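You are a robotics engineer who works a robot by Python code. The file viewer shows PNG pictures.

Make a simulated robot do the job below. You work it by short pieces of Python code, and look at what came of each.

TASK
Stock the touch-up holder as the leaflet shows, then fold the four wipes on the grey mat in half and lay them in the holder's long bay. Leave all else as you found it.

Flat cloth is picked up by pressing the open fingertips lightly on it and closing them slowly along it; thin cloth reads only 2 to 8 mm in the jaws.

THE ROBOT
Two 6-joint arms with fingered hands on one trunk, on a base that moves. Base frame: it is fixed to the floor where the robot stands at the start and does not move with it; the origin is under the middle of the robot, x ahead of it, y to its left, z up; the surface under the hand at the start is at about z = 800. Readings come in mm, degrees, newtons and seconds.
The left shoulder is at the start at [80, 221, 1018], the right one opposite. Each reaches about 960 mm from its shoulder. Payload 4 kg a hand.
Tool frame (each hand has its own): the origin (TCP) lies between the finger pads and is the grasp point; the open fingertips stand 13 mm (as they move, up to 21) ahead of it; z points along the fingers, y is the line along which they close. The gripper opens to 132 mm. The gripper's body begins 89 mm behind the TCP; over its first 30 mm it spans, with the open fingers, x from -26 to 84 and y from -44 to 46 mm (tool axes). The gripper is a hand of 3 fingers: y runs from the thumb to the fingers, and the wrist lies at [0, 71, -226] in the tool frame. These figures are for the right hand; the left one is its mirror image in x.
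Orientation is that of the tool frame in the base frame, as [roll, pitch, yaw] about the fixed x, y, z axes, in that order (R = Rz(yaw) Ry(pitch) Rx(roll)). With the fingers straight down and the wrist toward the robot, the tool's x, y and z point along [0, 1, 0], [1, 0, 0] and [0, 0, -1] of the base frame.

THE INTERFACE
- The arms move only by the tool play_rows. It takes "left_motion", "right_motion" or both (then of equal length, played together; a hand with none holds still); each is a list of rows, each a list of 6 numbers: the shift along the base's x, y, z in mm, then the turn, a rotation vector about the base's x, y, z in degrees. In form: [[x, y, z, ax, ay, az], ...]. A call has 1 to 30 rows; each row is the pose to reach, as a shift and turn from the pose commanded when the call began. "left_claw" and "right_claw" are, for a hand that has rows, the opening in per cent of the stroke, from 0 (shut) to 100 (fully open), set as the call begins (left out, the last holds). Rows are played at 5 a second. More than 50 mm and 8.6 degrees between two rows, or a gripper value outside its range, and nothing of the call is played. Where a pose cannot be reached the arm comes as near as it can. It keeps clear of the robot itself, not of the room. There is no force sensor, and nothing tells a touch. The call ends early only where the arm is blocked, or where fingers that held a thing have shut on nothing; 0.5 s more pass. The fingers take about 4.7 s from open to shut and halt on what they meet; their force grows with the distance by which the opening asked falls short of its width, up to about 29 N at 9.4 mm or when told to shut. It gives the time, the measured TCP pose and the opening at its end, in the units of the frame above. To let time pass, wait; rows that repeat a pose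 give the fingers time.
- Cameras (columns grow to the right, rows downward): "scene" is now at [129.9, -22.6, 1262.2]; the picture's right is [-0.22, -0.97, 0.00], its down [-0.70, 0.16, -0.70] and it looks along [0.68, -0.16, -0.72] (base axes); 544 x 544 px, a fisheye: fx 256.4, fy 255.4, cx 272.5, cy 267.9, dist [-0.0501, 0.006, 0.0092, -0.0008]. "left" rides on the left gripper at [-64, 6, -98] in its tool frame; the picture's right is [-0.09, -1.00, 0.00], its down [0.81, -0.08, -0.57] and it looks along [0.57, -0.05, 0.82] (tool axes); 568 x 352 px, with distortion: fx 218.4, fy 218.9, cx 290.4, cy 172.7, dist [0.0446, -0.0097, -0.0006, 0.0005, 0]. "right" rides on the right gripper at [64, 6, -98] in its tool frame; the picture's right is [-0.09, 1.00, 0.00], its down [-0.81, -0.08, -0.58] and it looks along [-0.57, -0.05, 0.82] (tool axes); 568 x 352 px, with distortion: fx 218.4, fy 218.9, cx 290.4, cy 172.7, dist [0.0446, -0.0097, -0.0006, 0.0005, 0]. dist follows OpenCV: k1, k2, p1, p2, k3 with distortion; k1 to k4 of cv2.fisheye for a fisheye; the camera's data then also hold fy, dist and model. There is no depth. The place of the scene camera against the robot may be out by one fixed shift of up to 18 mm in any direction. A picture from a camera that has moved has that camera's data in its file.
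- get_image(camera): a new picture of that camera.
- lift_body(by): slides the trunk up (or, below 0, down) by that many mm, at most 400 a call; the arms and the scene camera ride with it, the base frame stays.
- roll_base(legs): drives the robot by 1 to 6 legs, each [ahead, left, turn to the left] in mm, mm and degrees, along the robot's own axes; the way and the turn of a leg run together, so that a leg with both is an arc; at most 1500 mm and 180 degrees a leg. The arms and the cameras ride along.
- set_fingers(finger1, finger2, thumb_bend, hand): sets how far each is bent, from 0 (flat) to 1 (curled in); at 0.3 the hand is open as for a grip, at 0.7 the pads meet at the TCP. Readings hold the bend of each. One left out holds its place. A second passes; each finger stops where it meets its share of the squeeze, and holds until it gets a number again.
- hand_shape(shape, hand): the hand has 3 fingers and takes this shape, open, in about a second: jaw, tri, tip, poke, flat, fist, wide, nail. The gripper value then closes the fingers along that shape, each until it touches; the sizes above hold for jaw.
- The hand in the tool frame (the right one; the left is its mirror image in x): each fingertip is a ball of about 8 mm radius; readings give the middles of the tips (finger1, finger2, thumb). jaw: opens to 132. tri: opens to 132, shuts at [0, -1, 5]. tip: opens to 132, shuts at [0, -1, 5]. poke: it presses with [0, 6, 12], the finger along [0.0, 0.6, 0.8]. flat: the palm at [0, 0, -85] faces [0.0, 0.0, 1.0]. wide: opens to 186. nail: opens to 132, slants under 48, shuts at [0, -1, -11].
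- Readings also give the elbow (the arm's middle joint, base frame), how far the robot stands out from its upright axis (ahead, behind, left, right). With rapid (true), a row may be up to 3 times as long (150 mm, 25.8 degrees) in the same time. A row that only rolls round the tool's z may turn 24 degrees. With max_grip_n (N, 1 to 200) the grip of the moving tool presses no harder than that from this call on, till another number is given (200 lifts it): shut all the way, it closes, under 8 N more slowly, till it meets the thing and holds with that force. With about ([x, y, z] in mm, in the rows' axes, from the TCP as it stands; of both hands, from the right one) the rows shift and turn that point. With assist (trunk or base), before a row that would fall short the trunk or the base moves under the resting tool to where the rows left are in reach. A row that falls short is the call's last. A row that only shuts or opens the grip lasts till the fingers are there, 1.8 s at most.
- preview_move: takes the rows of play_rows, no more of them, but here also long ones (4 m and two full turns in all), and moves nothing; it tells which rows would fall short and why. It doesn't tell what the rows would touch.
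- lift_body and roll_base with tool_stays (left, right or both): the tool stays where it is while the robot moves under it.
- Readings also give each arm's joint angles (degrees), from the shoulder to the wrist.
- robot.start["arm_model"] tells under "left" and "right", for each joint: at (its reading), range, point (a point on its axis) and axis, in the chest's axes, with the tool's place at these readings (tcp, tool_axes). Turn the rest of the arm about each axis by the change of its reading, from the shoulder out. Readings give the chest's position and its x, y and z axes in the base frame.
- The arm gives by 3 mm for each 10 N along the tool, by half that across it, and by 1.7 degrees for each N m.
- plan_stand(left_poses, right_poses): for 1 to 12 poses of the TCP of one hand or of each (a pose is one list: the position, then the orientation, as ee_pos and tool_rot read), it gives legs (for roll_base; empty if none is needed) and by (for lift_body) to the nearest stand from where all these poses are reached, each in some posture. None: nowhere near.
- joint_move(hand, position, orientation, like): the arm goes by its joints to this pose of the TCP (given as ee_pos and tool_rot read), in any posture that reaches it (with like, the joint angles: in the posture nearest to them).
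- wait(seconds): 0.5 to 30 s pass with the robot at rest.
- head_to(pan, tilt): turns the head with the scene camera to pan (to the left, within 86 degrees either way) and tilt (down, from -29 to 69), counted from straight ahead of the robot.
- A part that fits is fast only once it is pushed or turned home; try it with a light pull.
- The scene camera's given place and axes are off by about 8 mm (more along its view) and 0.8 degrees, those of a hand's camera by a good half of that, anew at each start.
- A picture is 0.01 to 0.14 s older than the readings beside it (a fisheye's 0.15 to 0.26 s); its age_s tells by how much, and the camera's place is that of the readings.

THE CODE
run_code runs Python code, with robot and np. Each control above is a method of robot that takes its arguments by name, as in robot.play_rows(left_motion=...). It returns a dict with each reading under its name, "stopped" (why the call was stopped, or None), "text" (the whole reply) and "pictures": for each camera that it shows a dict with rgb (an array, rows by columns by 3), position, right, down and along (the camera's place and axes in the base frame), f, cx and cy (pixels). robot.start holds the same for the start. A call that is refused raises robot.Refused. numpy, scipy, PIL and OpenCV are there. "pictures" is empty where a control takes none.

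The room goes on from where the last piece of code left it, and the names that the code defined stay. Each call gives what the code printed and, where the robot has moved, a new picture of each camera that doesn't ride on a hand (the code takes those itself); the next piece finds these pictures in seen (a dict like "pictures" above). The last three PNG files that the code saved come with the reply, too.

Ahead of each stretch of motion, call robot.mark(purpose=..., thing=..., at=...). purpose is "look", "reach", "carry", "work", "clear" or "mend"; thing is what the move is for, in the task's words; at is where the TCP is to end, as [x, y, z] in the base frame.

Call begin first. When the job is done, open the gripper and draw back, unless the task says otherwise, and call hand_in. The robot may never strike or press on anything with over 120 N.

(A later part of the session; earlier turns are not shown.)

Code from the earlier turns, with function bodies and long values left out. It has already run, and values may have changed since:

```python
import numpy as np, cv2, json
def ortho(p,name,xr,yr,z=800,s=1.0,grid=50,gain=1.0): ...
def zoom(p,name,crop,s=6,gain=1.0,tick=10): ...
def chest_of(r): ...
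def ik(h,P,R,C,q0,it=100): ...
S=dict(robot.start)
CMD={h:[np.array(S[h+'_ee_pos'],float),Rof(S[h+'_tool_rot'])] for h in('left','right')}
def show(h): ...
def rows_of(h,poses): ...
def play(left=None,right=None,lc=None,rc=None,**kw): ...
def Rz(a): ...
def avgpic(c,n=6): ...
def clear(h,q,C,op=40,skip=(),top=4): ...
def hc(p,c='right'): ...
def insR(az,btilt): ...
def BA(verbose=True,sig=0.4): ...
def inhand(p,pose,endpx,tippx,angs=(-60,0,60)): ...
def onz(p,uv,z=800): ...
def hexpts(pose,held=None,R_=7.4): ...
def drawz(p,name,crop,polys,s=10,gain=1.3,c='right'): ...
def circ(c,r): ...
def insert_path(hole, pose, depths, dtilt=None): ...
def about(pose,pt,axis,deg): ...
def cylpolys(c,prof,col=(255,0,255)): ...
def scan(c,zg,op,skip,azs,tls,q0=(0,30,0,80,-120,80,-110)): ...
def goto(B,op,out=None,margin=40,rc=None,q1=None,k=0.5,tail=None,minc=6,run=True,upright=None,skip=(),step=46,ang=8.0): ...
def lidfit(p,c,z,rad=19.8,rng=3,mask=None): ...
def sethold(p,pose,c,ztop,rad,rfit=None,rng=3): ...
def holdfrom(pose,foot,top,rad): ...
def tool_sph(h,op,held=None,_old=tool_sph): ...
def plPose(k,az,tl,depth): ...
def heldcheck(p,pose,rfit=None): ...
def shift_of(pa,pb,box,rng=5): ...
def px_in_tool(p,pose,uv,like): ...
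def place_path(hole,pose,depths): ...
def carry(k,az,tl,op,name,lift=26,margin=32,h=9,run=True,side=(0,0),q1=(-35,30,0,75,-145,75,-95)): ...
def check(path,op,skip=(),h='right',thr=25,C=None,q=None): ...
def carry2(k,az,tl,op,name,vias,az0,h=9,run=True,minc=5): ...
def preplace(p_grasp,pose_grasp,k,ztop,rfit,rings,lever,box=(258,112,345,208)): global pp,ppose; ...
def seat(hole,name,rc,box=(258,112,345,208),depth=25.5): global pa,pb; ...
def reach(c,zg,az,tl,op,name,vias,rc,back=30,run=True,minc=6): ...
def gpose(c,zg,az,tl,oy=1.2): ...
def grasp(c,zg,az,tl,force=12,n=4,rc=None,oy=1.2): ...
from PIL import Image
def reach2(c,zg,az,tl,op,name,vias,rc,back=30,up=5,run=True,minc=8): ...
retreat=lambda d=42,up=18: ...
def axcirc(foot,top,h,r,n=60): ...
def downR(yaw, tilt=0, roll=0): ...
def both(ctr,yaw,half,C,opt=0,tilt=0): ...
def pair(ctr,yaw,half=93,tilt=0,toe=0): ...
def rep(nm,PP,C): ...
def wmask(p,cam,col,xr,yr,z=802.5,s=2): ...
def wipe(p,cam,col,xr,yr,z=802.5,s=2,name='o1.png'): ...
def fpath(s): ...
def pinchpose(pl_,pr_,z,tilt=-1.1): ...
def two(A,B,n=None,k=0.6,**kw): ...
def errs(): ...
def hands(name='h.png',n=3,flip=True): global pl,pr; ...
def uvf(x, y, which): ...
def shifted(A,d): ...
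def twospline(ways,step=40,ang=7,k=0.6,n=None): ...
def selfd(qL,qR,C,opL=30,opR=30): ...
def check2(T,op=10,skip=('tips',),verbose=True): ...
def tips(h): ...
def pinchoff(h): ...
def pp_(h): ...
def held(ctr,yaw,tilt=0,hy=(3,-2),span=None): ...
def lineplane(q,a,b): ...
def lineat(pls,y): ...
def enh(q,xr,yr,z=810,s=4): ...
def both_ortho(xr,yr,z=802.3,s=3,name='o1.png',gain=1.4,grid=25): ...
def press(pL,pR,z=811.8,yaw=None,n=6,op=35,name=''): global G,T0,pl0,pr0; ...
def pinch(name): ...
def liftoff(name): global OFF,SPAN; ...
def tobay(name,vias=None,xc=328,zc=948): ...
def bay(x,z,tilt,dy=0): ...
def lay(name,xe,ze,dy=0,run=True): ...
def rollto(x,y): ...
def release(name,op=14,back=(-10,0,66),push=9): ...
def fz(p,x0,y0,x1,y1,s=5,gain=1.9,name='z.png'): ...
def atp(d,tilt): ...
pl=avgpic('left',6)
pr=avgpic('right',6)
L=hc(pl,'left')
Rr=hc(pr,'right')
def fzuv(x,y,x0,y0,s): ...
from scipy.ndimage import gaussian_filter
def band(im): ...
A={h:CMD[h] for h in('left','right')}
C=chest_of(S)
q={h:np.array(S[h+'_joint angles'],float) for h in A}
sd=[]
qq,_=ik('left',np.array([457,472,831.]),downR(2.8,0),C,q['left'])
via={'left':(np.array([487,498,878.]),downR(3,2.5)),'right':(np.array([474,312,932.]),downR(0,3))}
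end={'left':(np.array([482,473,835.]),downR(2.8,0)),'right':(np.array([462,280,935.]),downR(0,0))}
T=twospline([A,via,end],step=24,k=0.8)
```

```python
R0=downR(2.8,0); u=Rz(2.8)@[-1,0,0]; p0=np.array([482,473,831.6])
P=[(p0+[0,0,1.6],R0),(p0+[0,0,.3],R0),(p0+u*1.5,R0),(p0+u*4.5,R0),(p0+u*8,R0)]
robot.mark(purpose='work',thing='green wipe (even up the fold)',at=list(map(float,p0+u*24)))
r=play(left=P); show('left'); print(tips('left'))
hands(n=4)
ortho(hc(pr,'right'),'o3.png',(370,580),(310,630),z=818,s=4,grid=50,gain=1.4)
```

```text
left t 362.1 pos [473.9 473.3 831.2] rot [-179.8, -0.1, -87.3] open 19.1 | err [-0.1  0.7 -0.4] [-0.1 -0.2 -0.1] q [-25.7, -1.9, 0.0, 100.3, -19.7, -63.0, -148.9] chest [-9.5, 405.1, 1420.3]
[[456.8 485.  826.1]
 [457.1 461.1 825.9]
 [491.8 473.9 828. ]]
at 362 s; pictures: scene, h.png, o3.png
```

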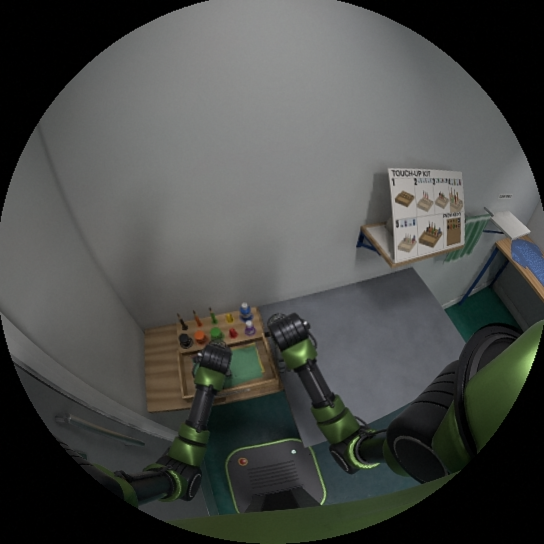

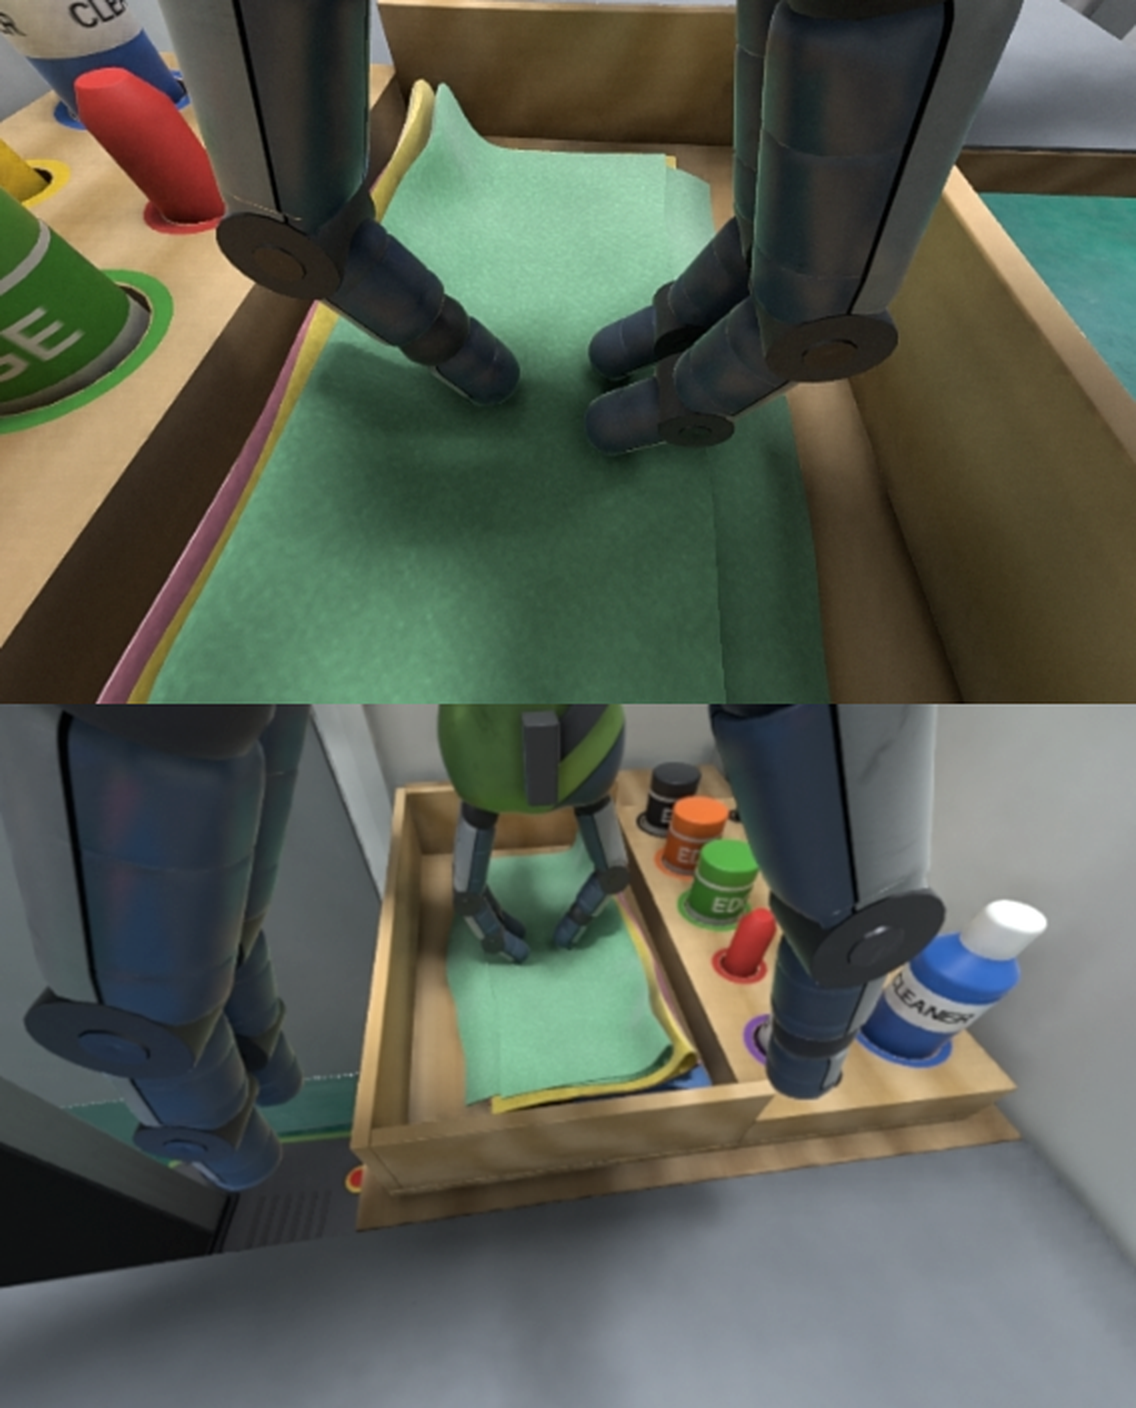

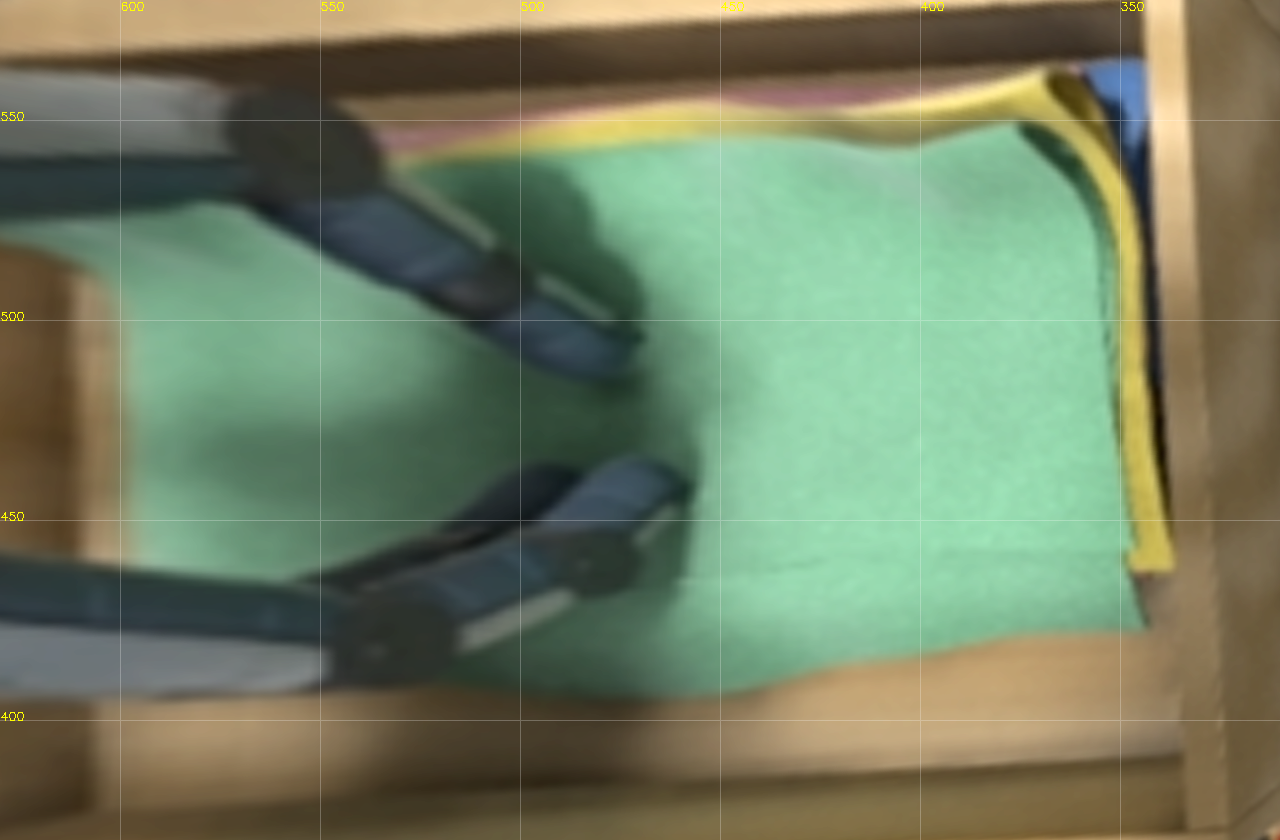

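```python
P=[(p0+u*9.5+[0,0,-1.0],R0),(p0+u*13+[0,0,-1.2],R0),(p0+u*17+[0,0,-1.3],R0),(p0+u*20+[0,0,-1.4],R0)]
r=play(left=P); show('left'); print(tips('left'))
hands(n=4)
ortho(hc(pr,'right'),'o3.png',(370,580),(310,630),z=818,s=4,grid=50,gain=1.4)
ortho(hc(pl,'left'),'o2.png',(370,580),(310,630),z=818,s=4,grid=50,gain=1.6)
```

```text
left t 363.4 pos [462.  472.9 830. ] rot [-179.7, -0.1, -87.3] open 18.4 | err [-0.   0.9 -0.2] [-0.1 -0.3 -0.1] q [-26.5, -3.5, 0.0, 101.8, -20.2, -63.1, -147.9] chest [-9.7, 405.1, 1420.3]
[[445.  484.6 824.9]
 [445.2 460.7 824.6]
 [479.9 473.5 826.8]]
at 363 s; pictures: scene, h.png, o3.png, o2.png
```

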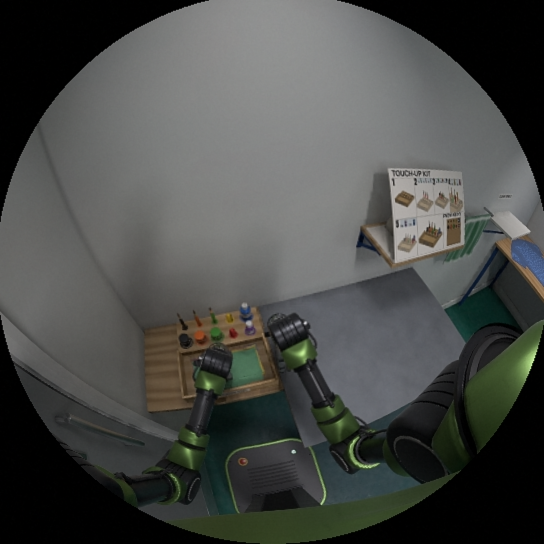

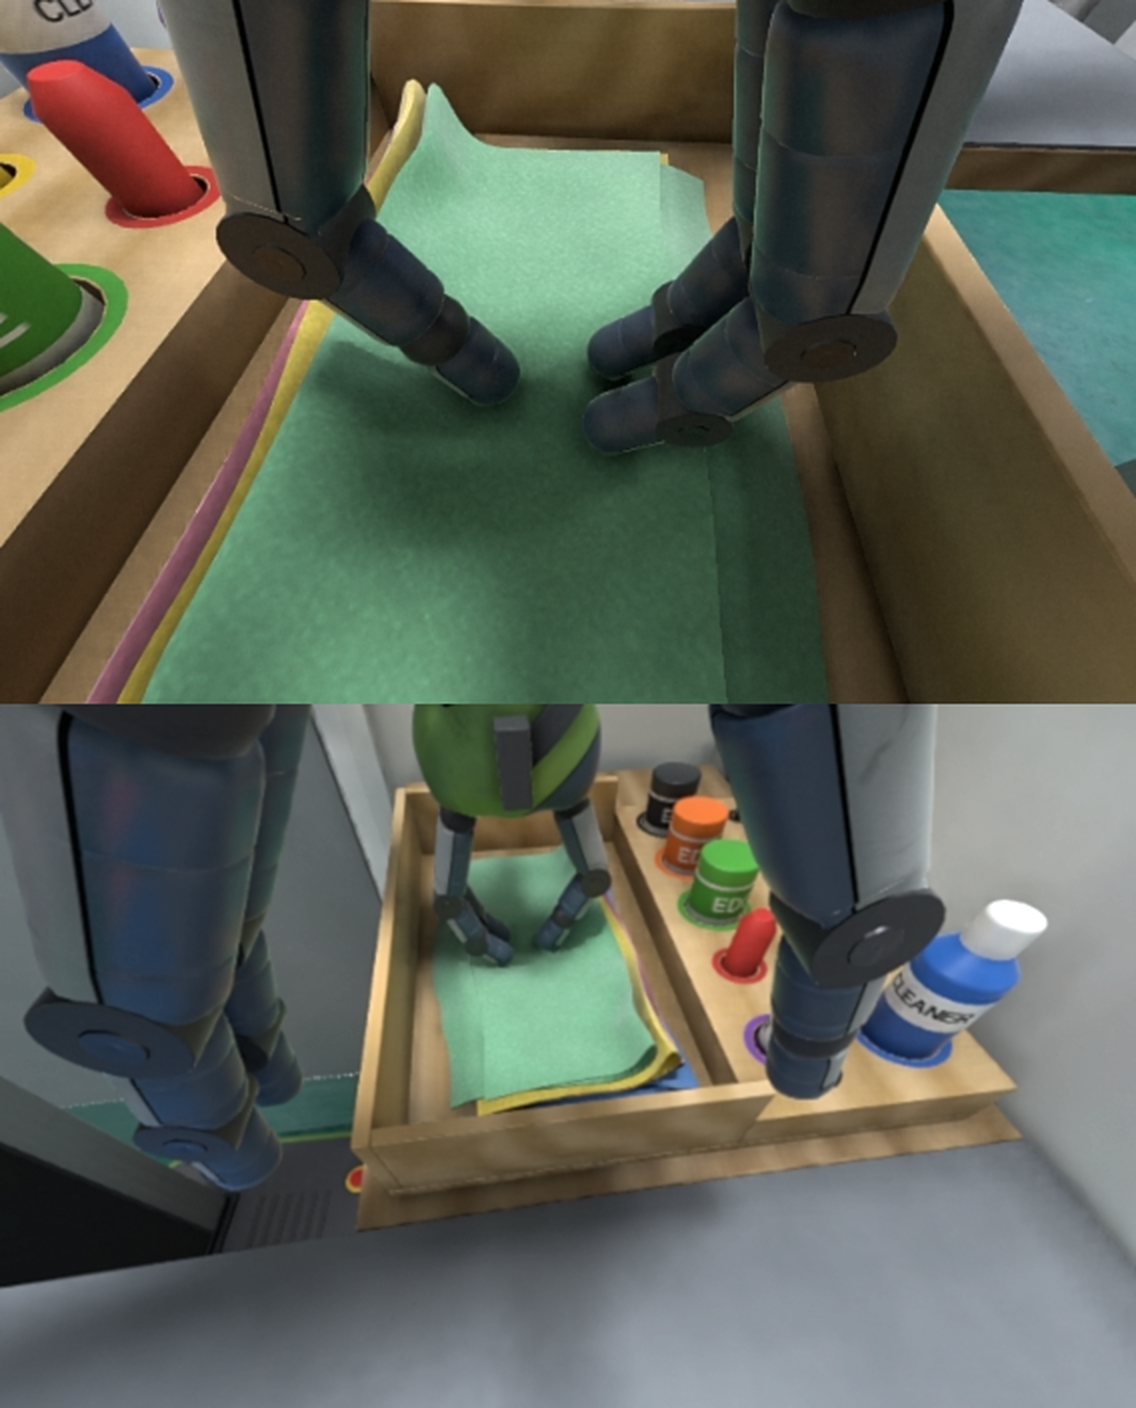

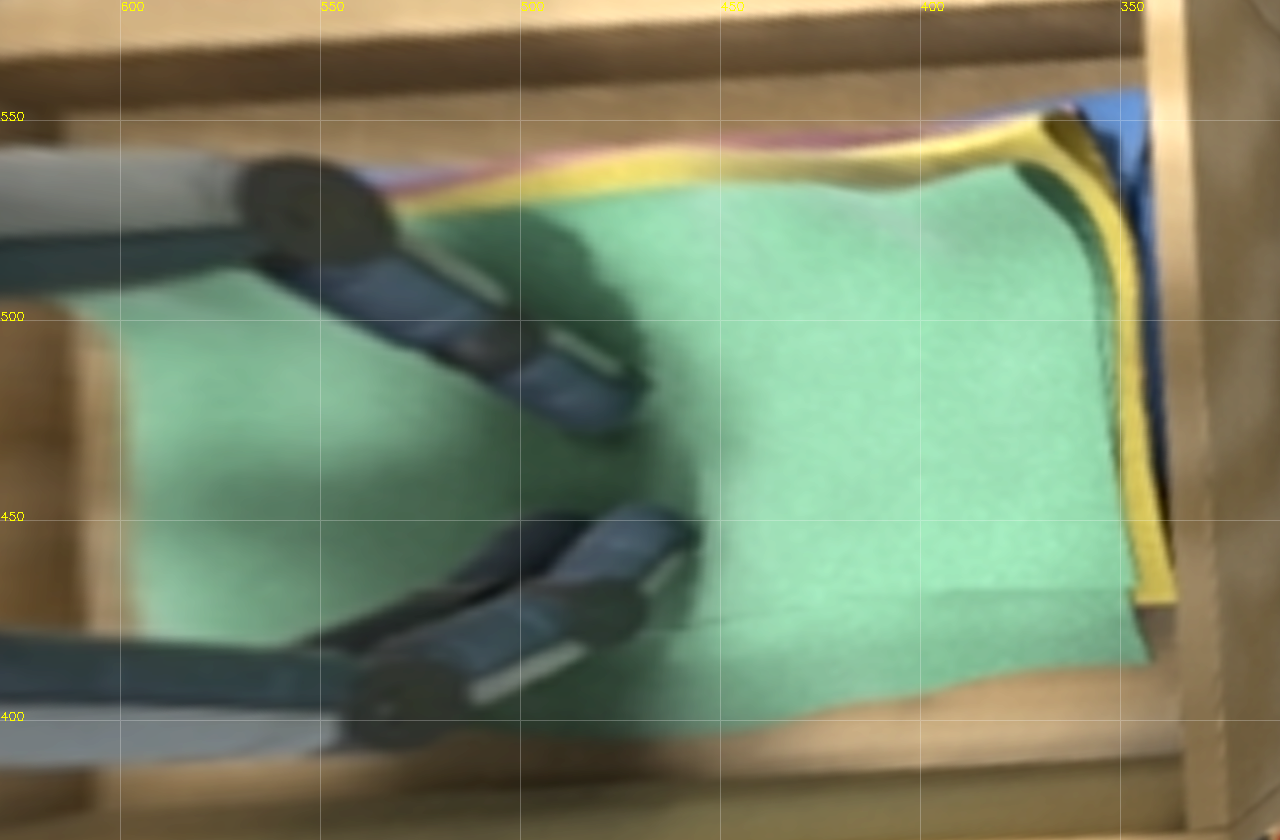

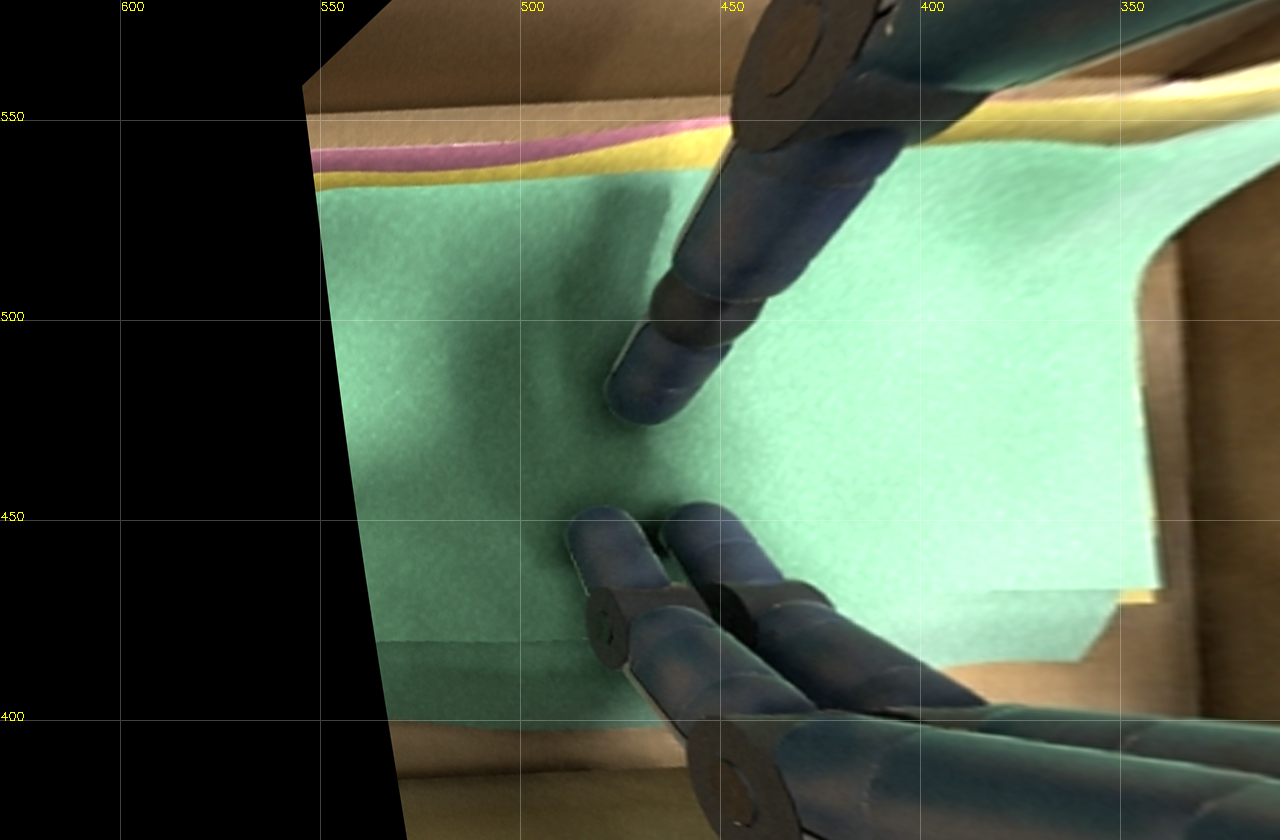

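```python
A={h:CMD[h] for h in('left','right')}; pL=A['left'][0]
P=[(pL+[0,0,4],R0),(pL+[0.5,0,13],R0),(pL+[1,1,29],R0),(pL+[1,4,50],R0),(pL+[-1,10,68],R0)]
B={'left':P[-1],'right':A['right']}
end={'left':(np.array([385,545,975.]),downR(3,8)),'right':(np.array([390,285,975.]),downR(0,8))}
via={'left':(np.array([440,505,940.]),downR(3,3)),'right':(np.array([435,282,955.]),downR(0,3))}
T=twospline([B,via,end],step=30,k=0.7)
print(check(P,20,('tips','side','hfloor'),h='left'))
robot.mark(purpose='clear',thing='green wipe',at=[385.,545.,975.])
r=play(left=P); show('left')
if not r['stopped'] and check2(T,op=132,skip=()):
    r=play(left=T['left'],right=T['right'],lc=100,rc=100)
show('left'); show('right')
hands(n=5)
both_ortho((370,720),(290,650),z=820,s=3,grid=50)
```

```text
left 5 rows; near: [] qmin [ -27.   -3.  102.  -20.  -74. -153.] qmax [ -25.   -2.  112.  -18.  -64. -148.] ikerr 0.0
(31, np.float64(0.03255341187718298))
left t 364.9 pos [459.9 482.8 897.8] rot [179.8, 0.0, -87.3] open 18.7 | err [-1.1  0.8 -0.4] [-0.   0.2 -0.1] q [-25.2, -2.8, 0.0, 112.6, -17.8, -73.9, -153.4] chest [-9.7, 405.2, 1420.3]
left 7 rows; near: [] qmin [ -25.  -18.  114.  -19.  -77. -158.] qmax [ -23.   -3.  138.  -18.  -75. -154.] ikerr 0.0
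right 7 rows; near: [] qmin [ -24.  -17.  122.  -19.  -78. -165.] qmax [ -16.   -5.  137.  -11.  -75. -158.] ikerr 0.0
self (76, 'wrist', 'wrist')
preview ok
left t 366.8 pos [384.1 546.  975.2] rot [-171.9, 0.2, -87.1] open 131.4 | err [-0.9  1.   0.2] [ 0.2 -0.1 -0.1] q [-22.5, -18.5, 0.0, 138.1, -18.9, -75.2, -157.9] chest [-11.1, 405.4, 1420.3]
right t 366.8 pos [389.6 285.6 975.1] rot [-172.2, -0.1, -89.9] open 131.8 | err [-0.4  0.6  0.1] [-0.1  0.2  0.1] q [-24.1, -17.3, 0.0, 137.3, -18.6, -75.6, -158.2] chest [-11.1, 405.4, 1420.3]
at 367 s; pictures: scene, h.png, o1.png
```

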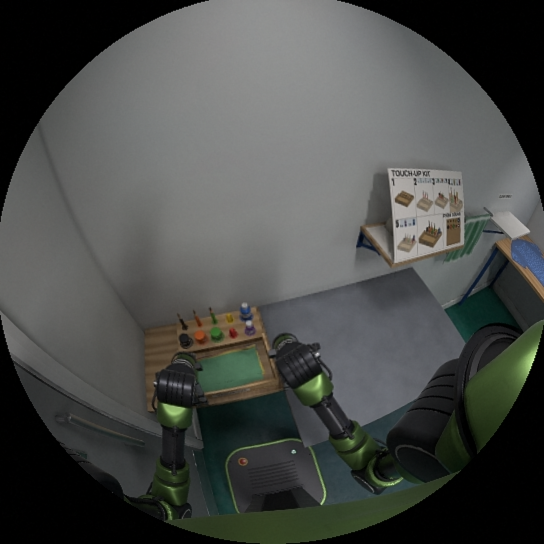

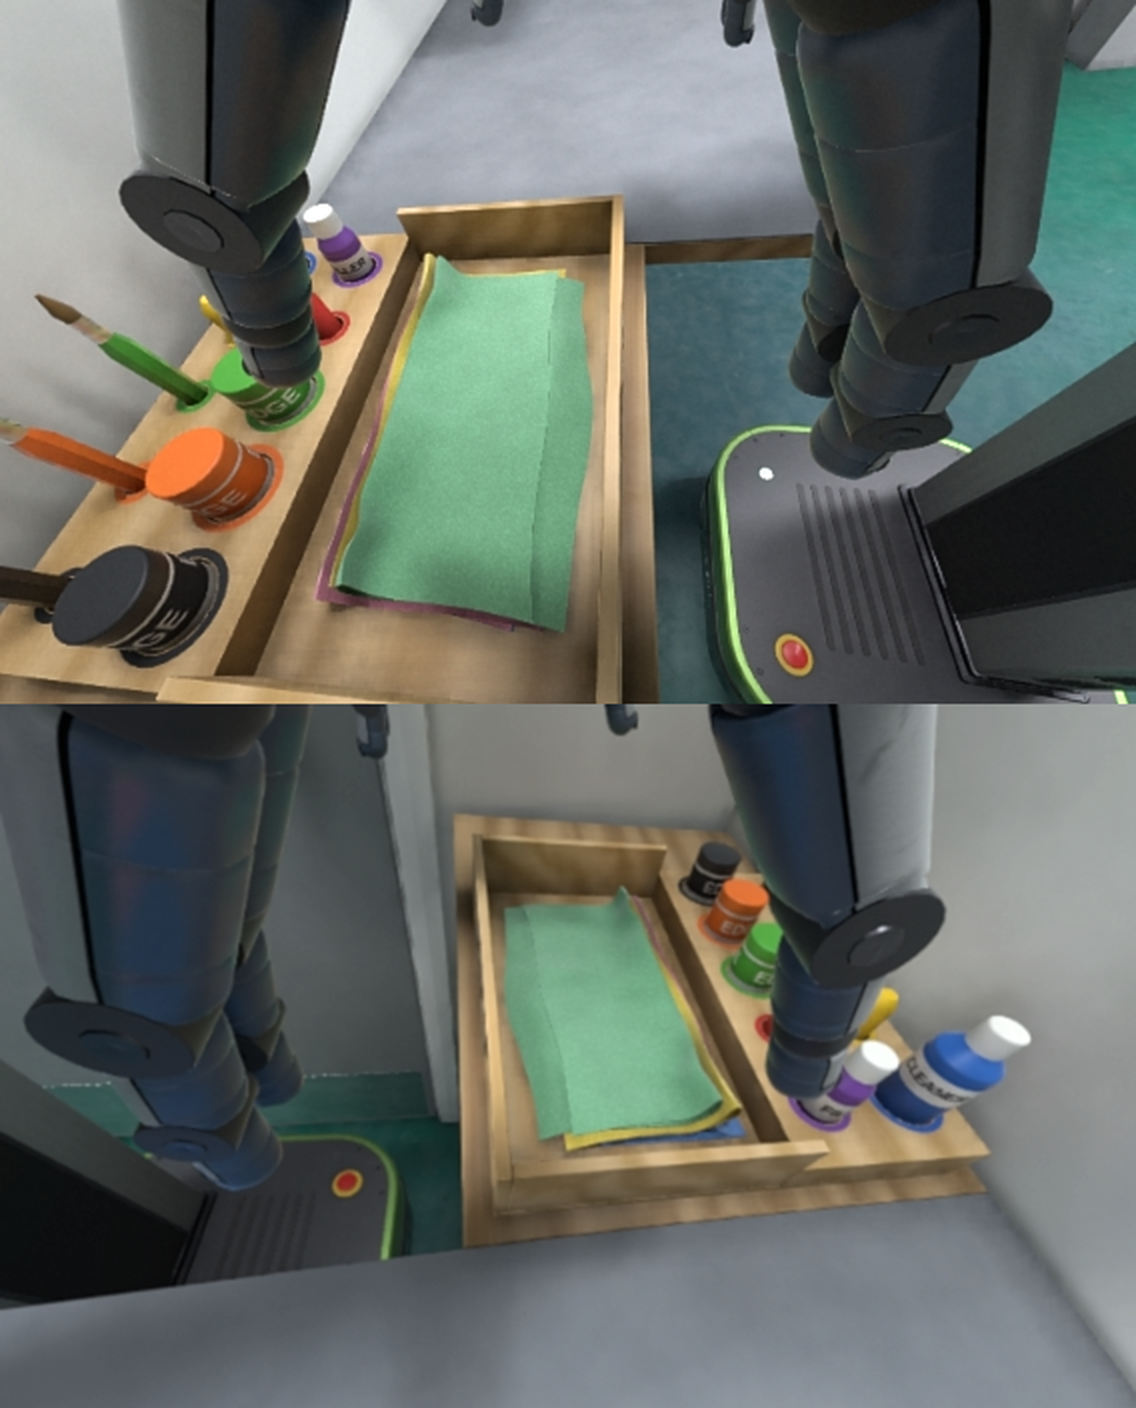

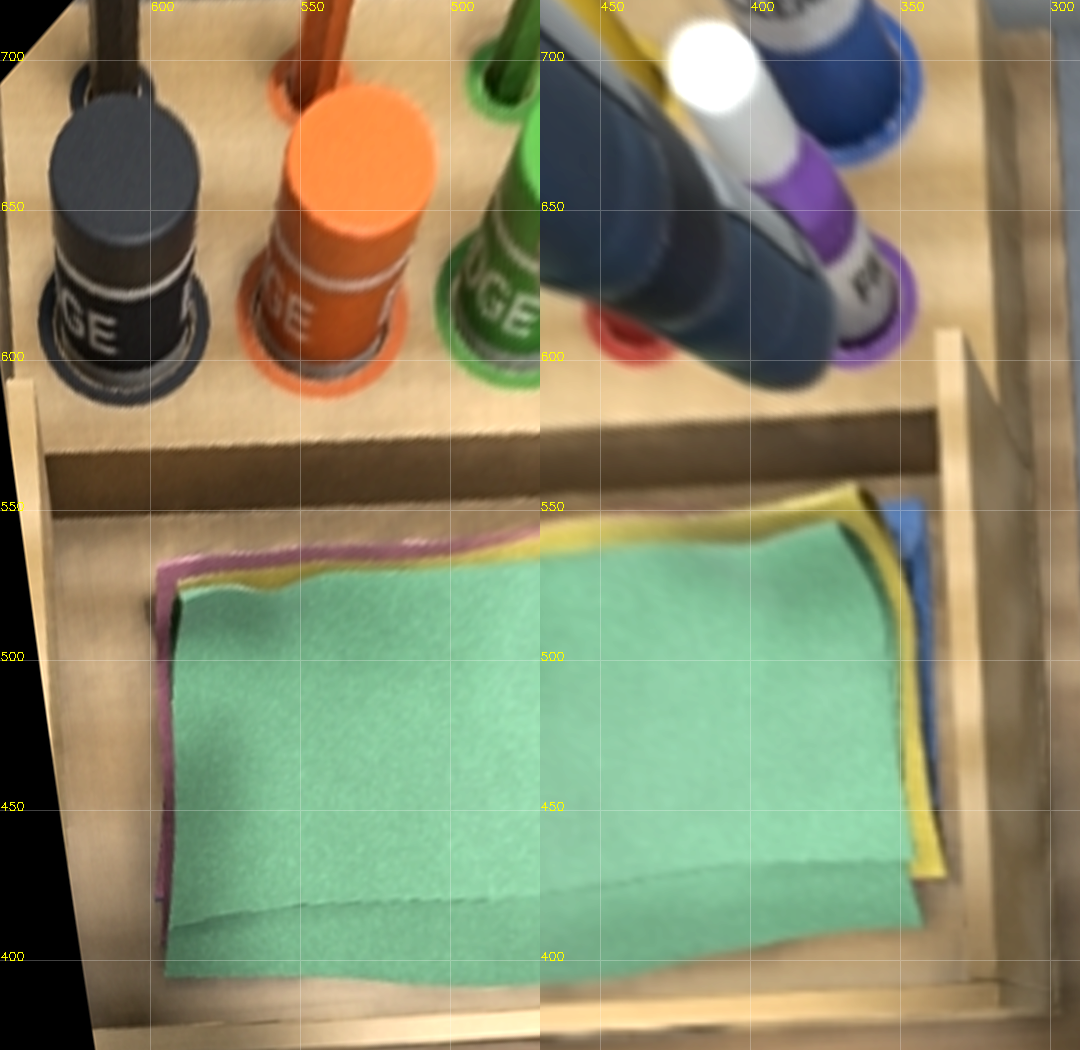

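```python
ps=avgpic('scene',8)
zoom(ps,'z.png',(140,290,300,420),s=7,gain=1.5,tick=0)
zoom(ps,'z2.png',(380,160,480,270),s=9,gain=1.3,tick=0)
Image.fromarray(np.clip(ps['rgb']*1.3,0,255).astype(np.uint8)).resize((1088,1088),Image.LANCZOS).save('s.png')
```

```text
at 367 s; pictures: z.png, z2.png, s.png
```

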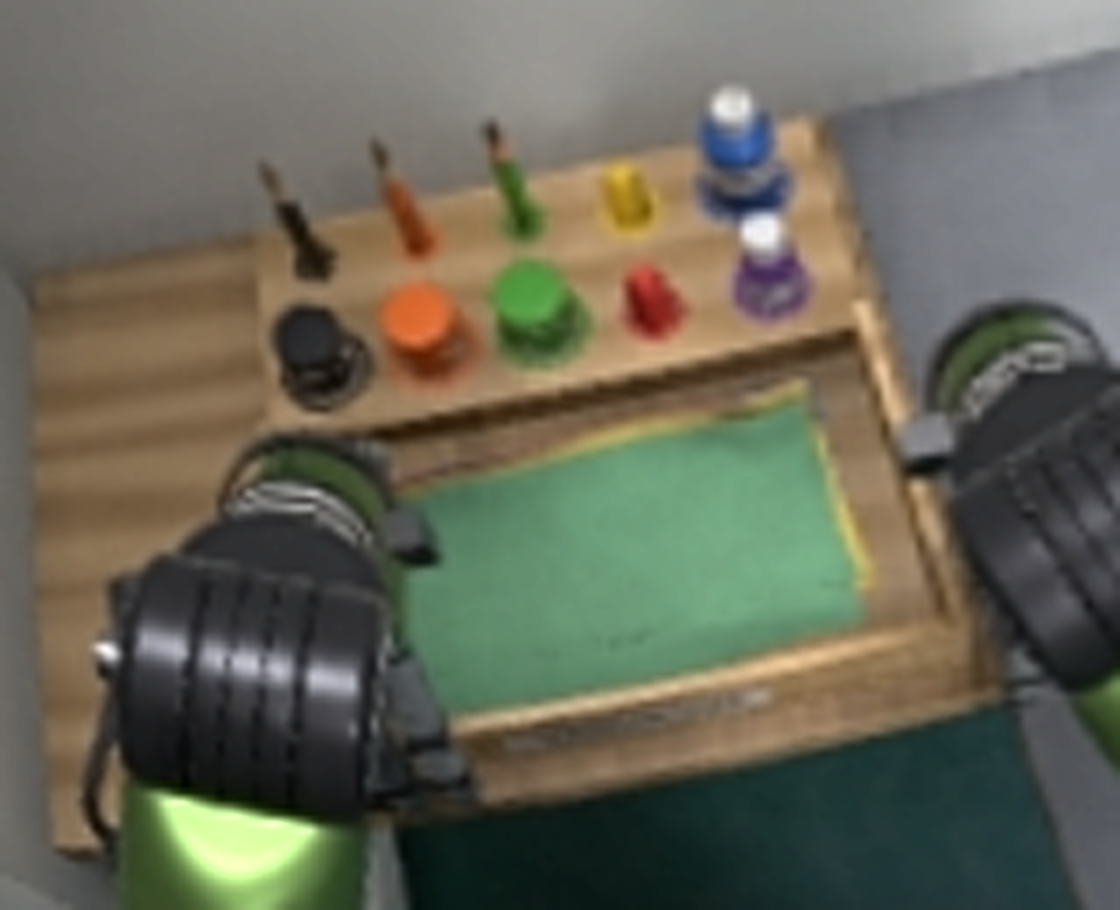

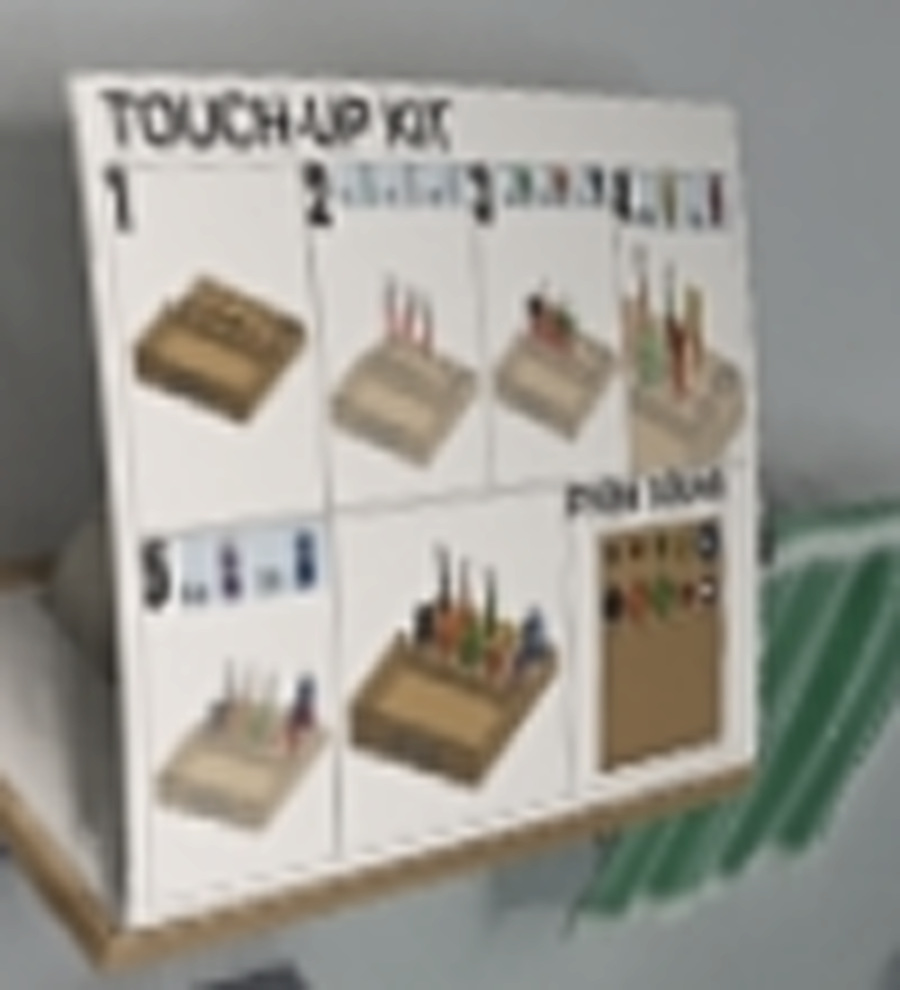

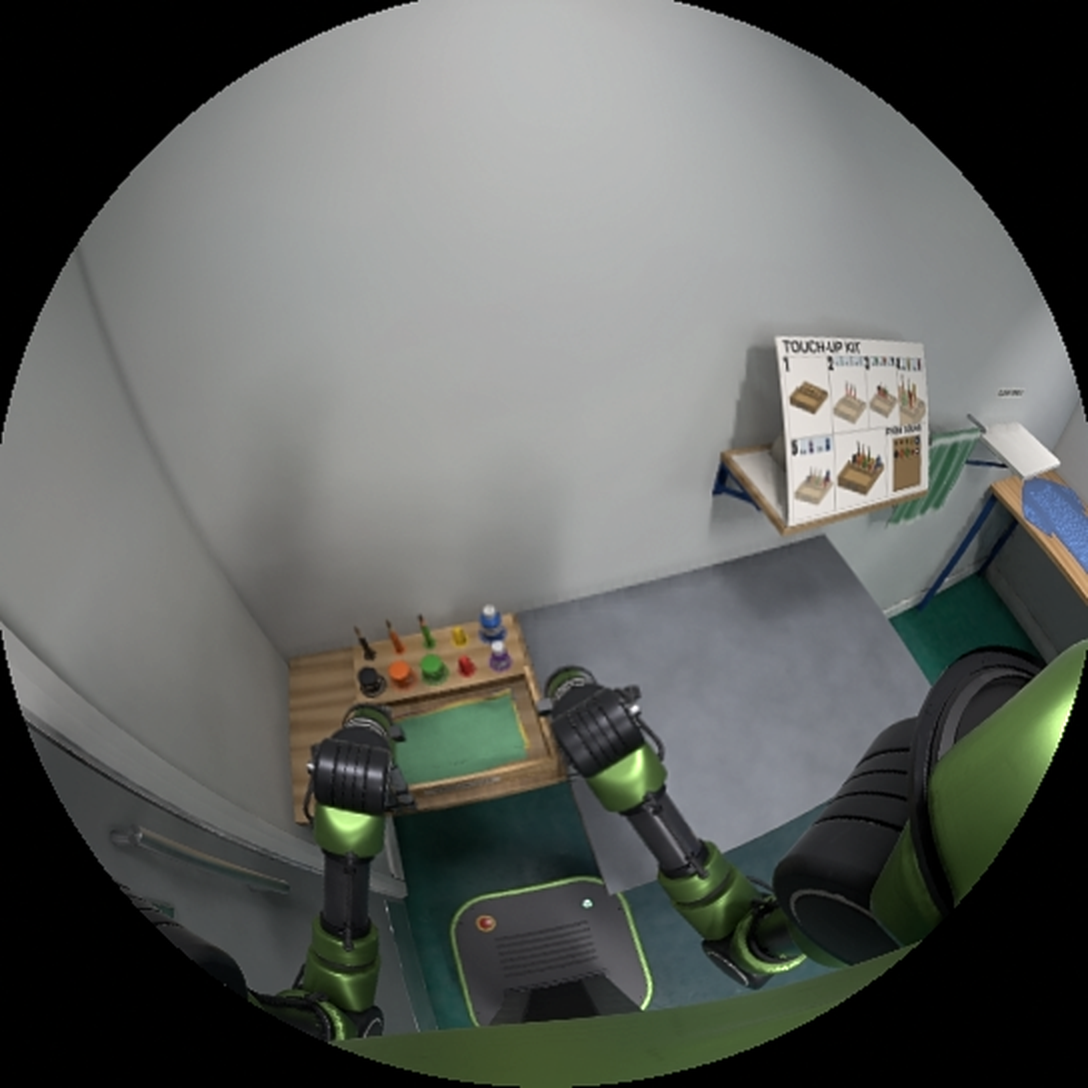

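Request:
hand_in()

```text
Handed in.
```

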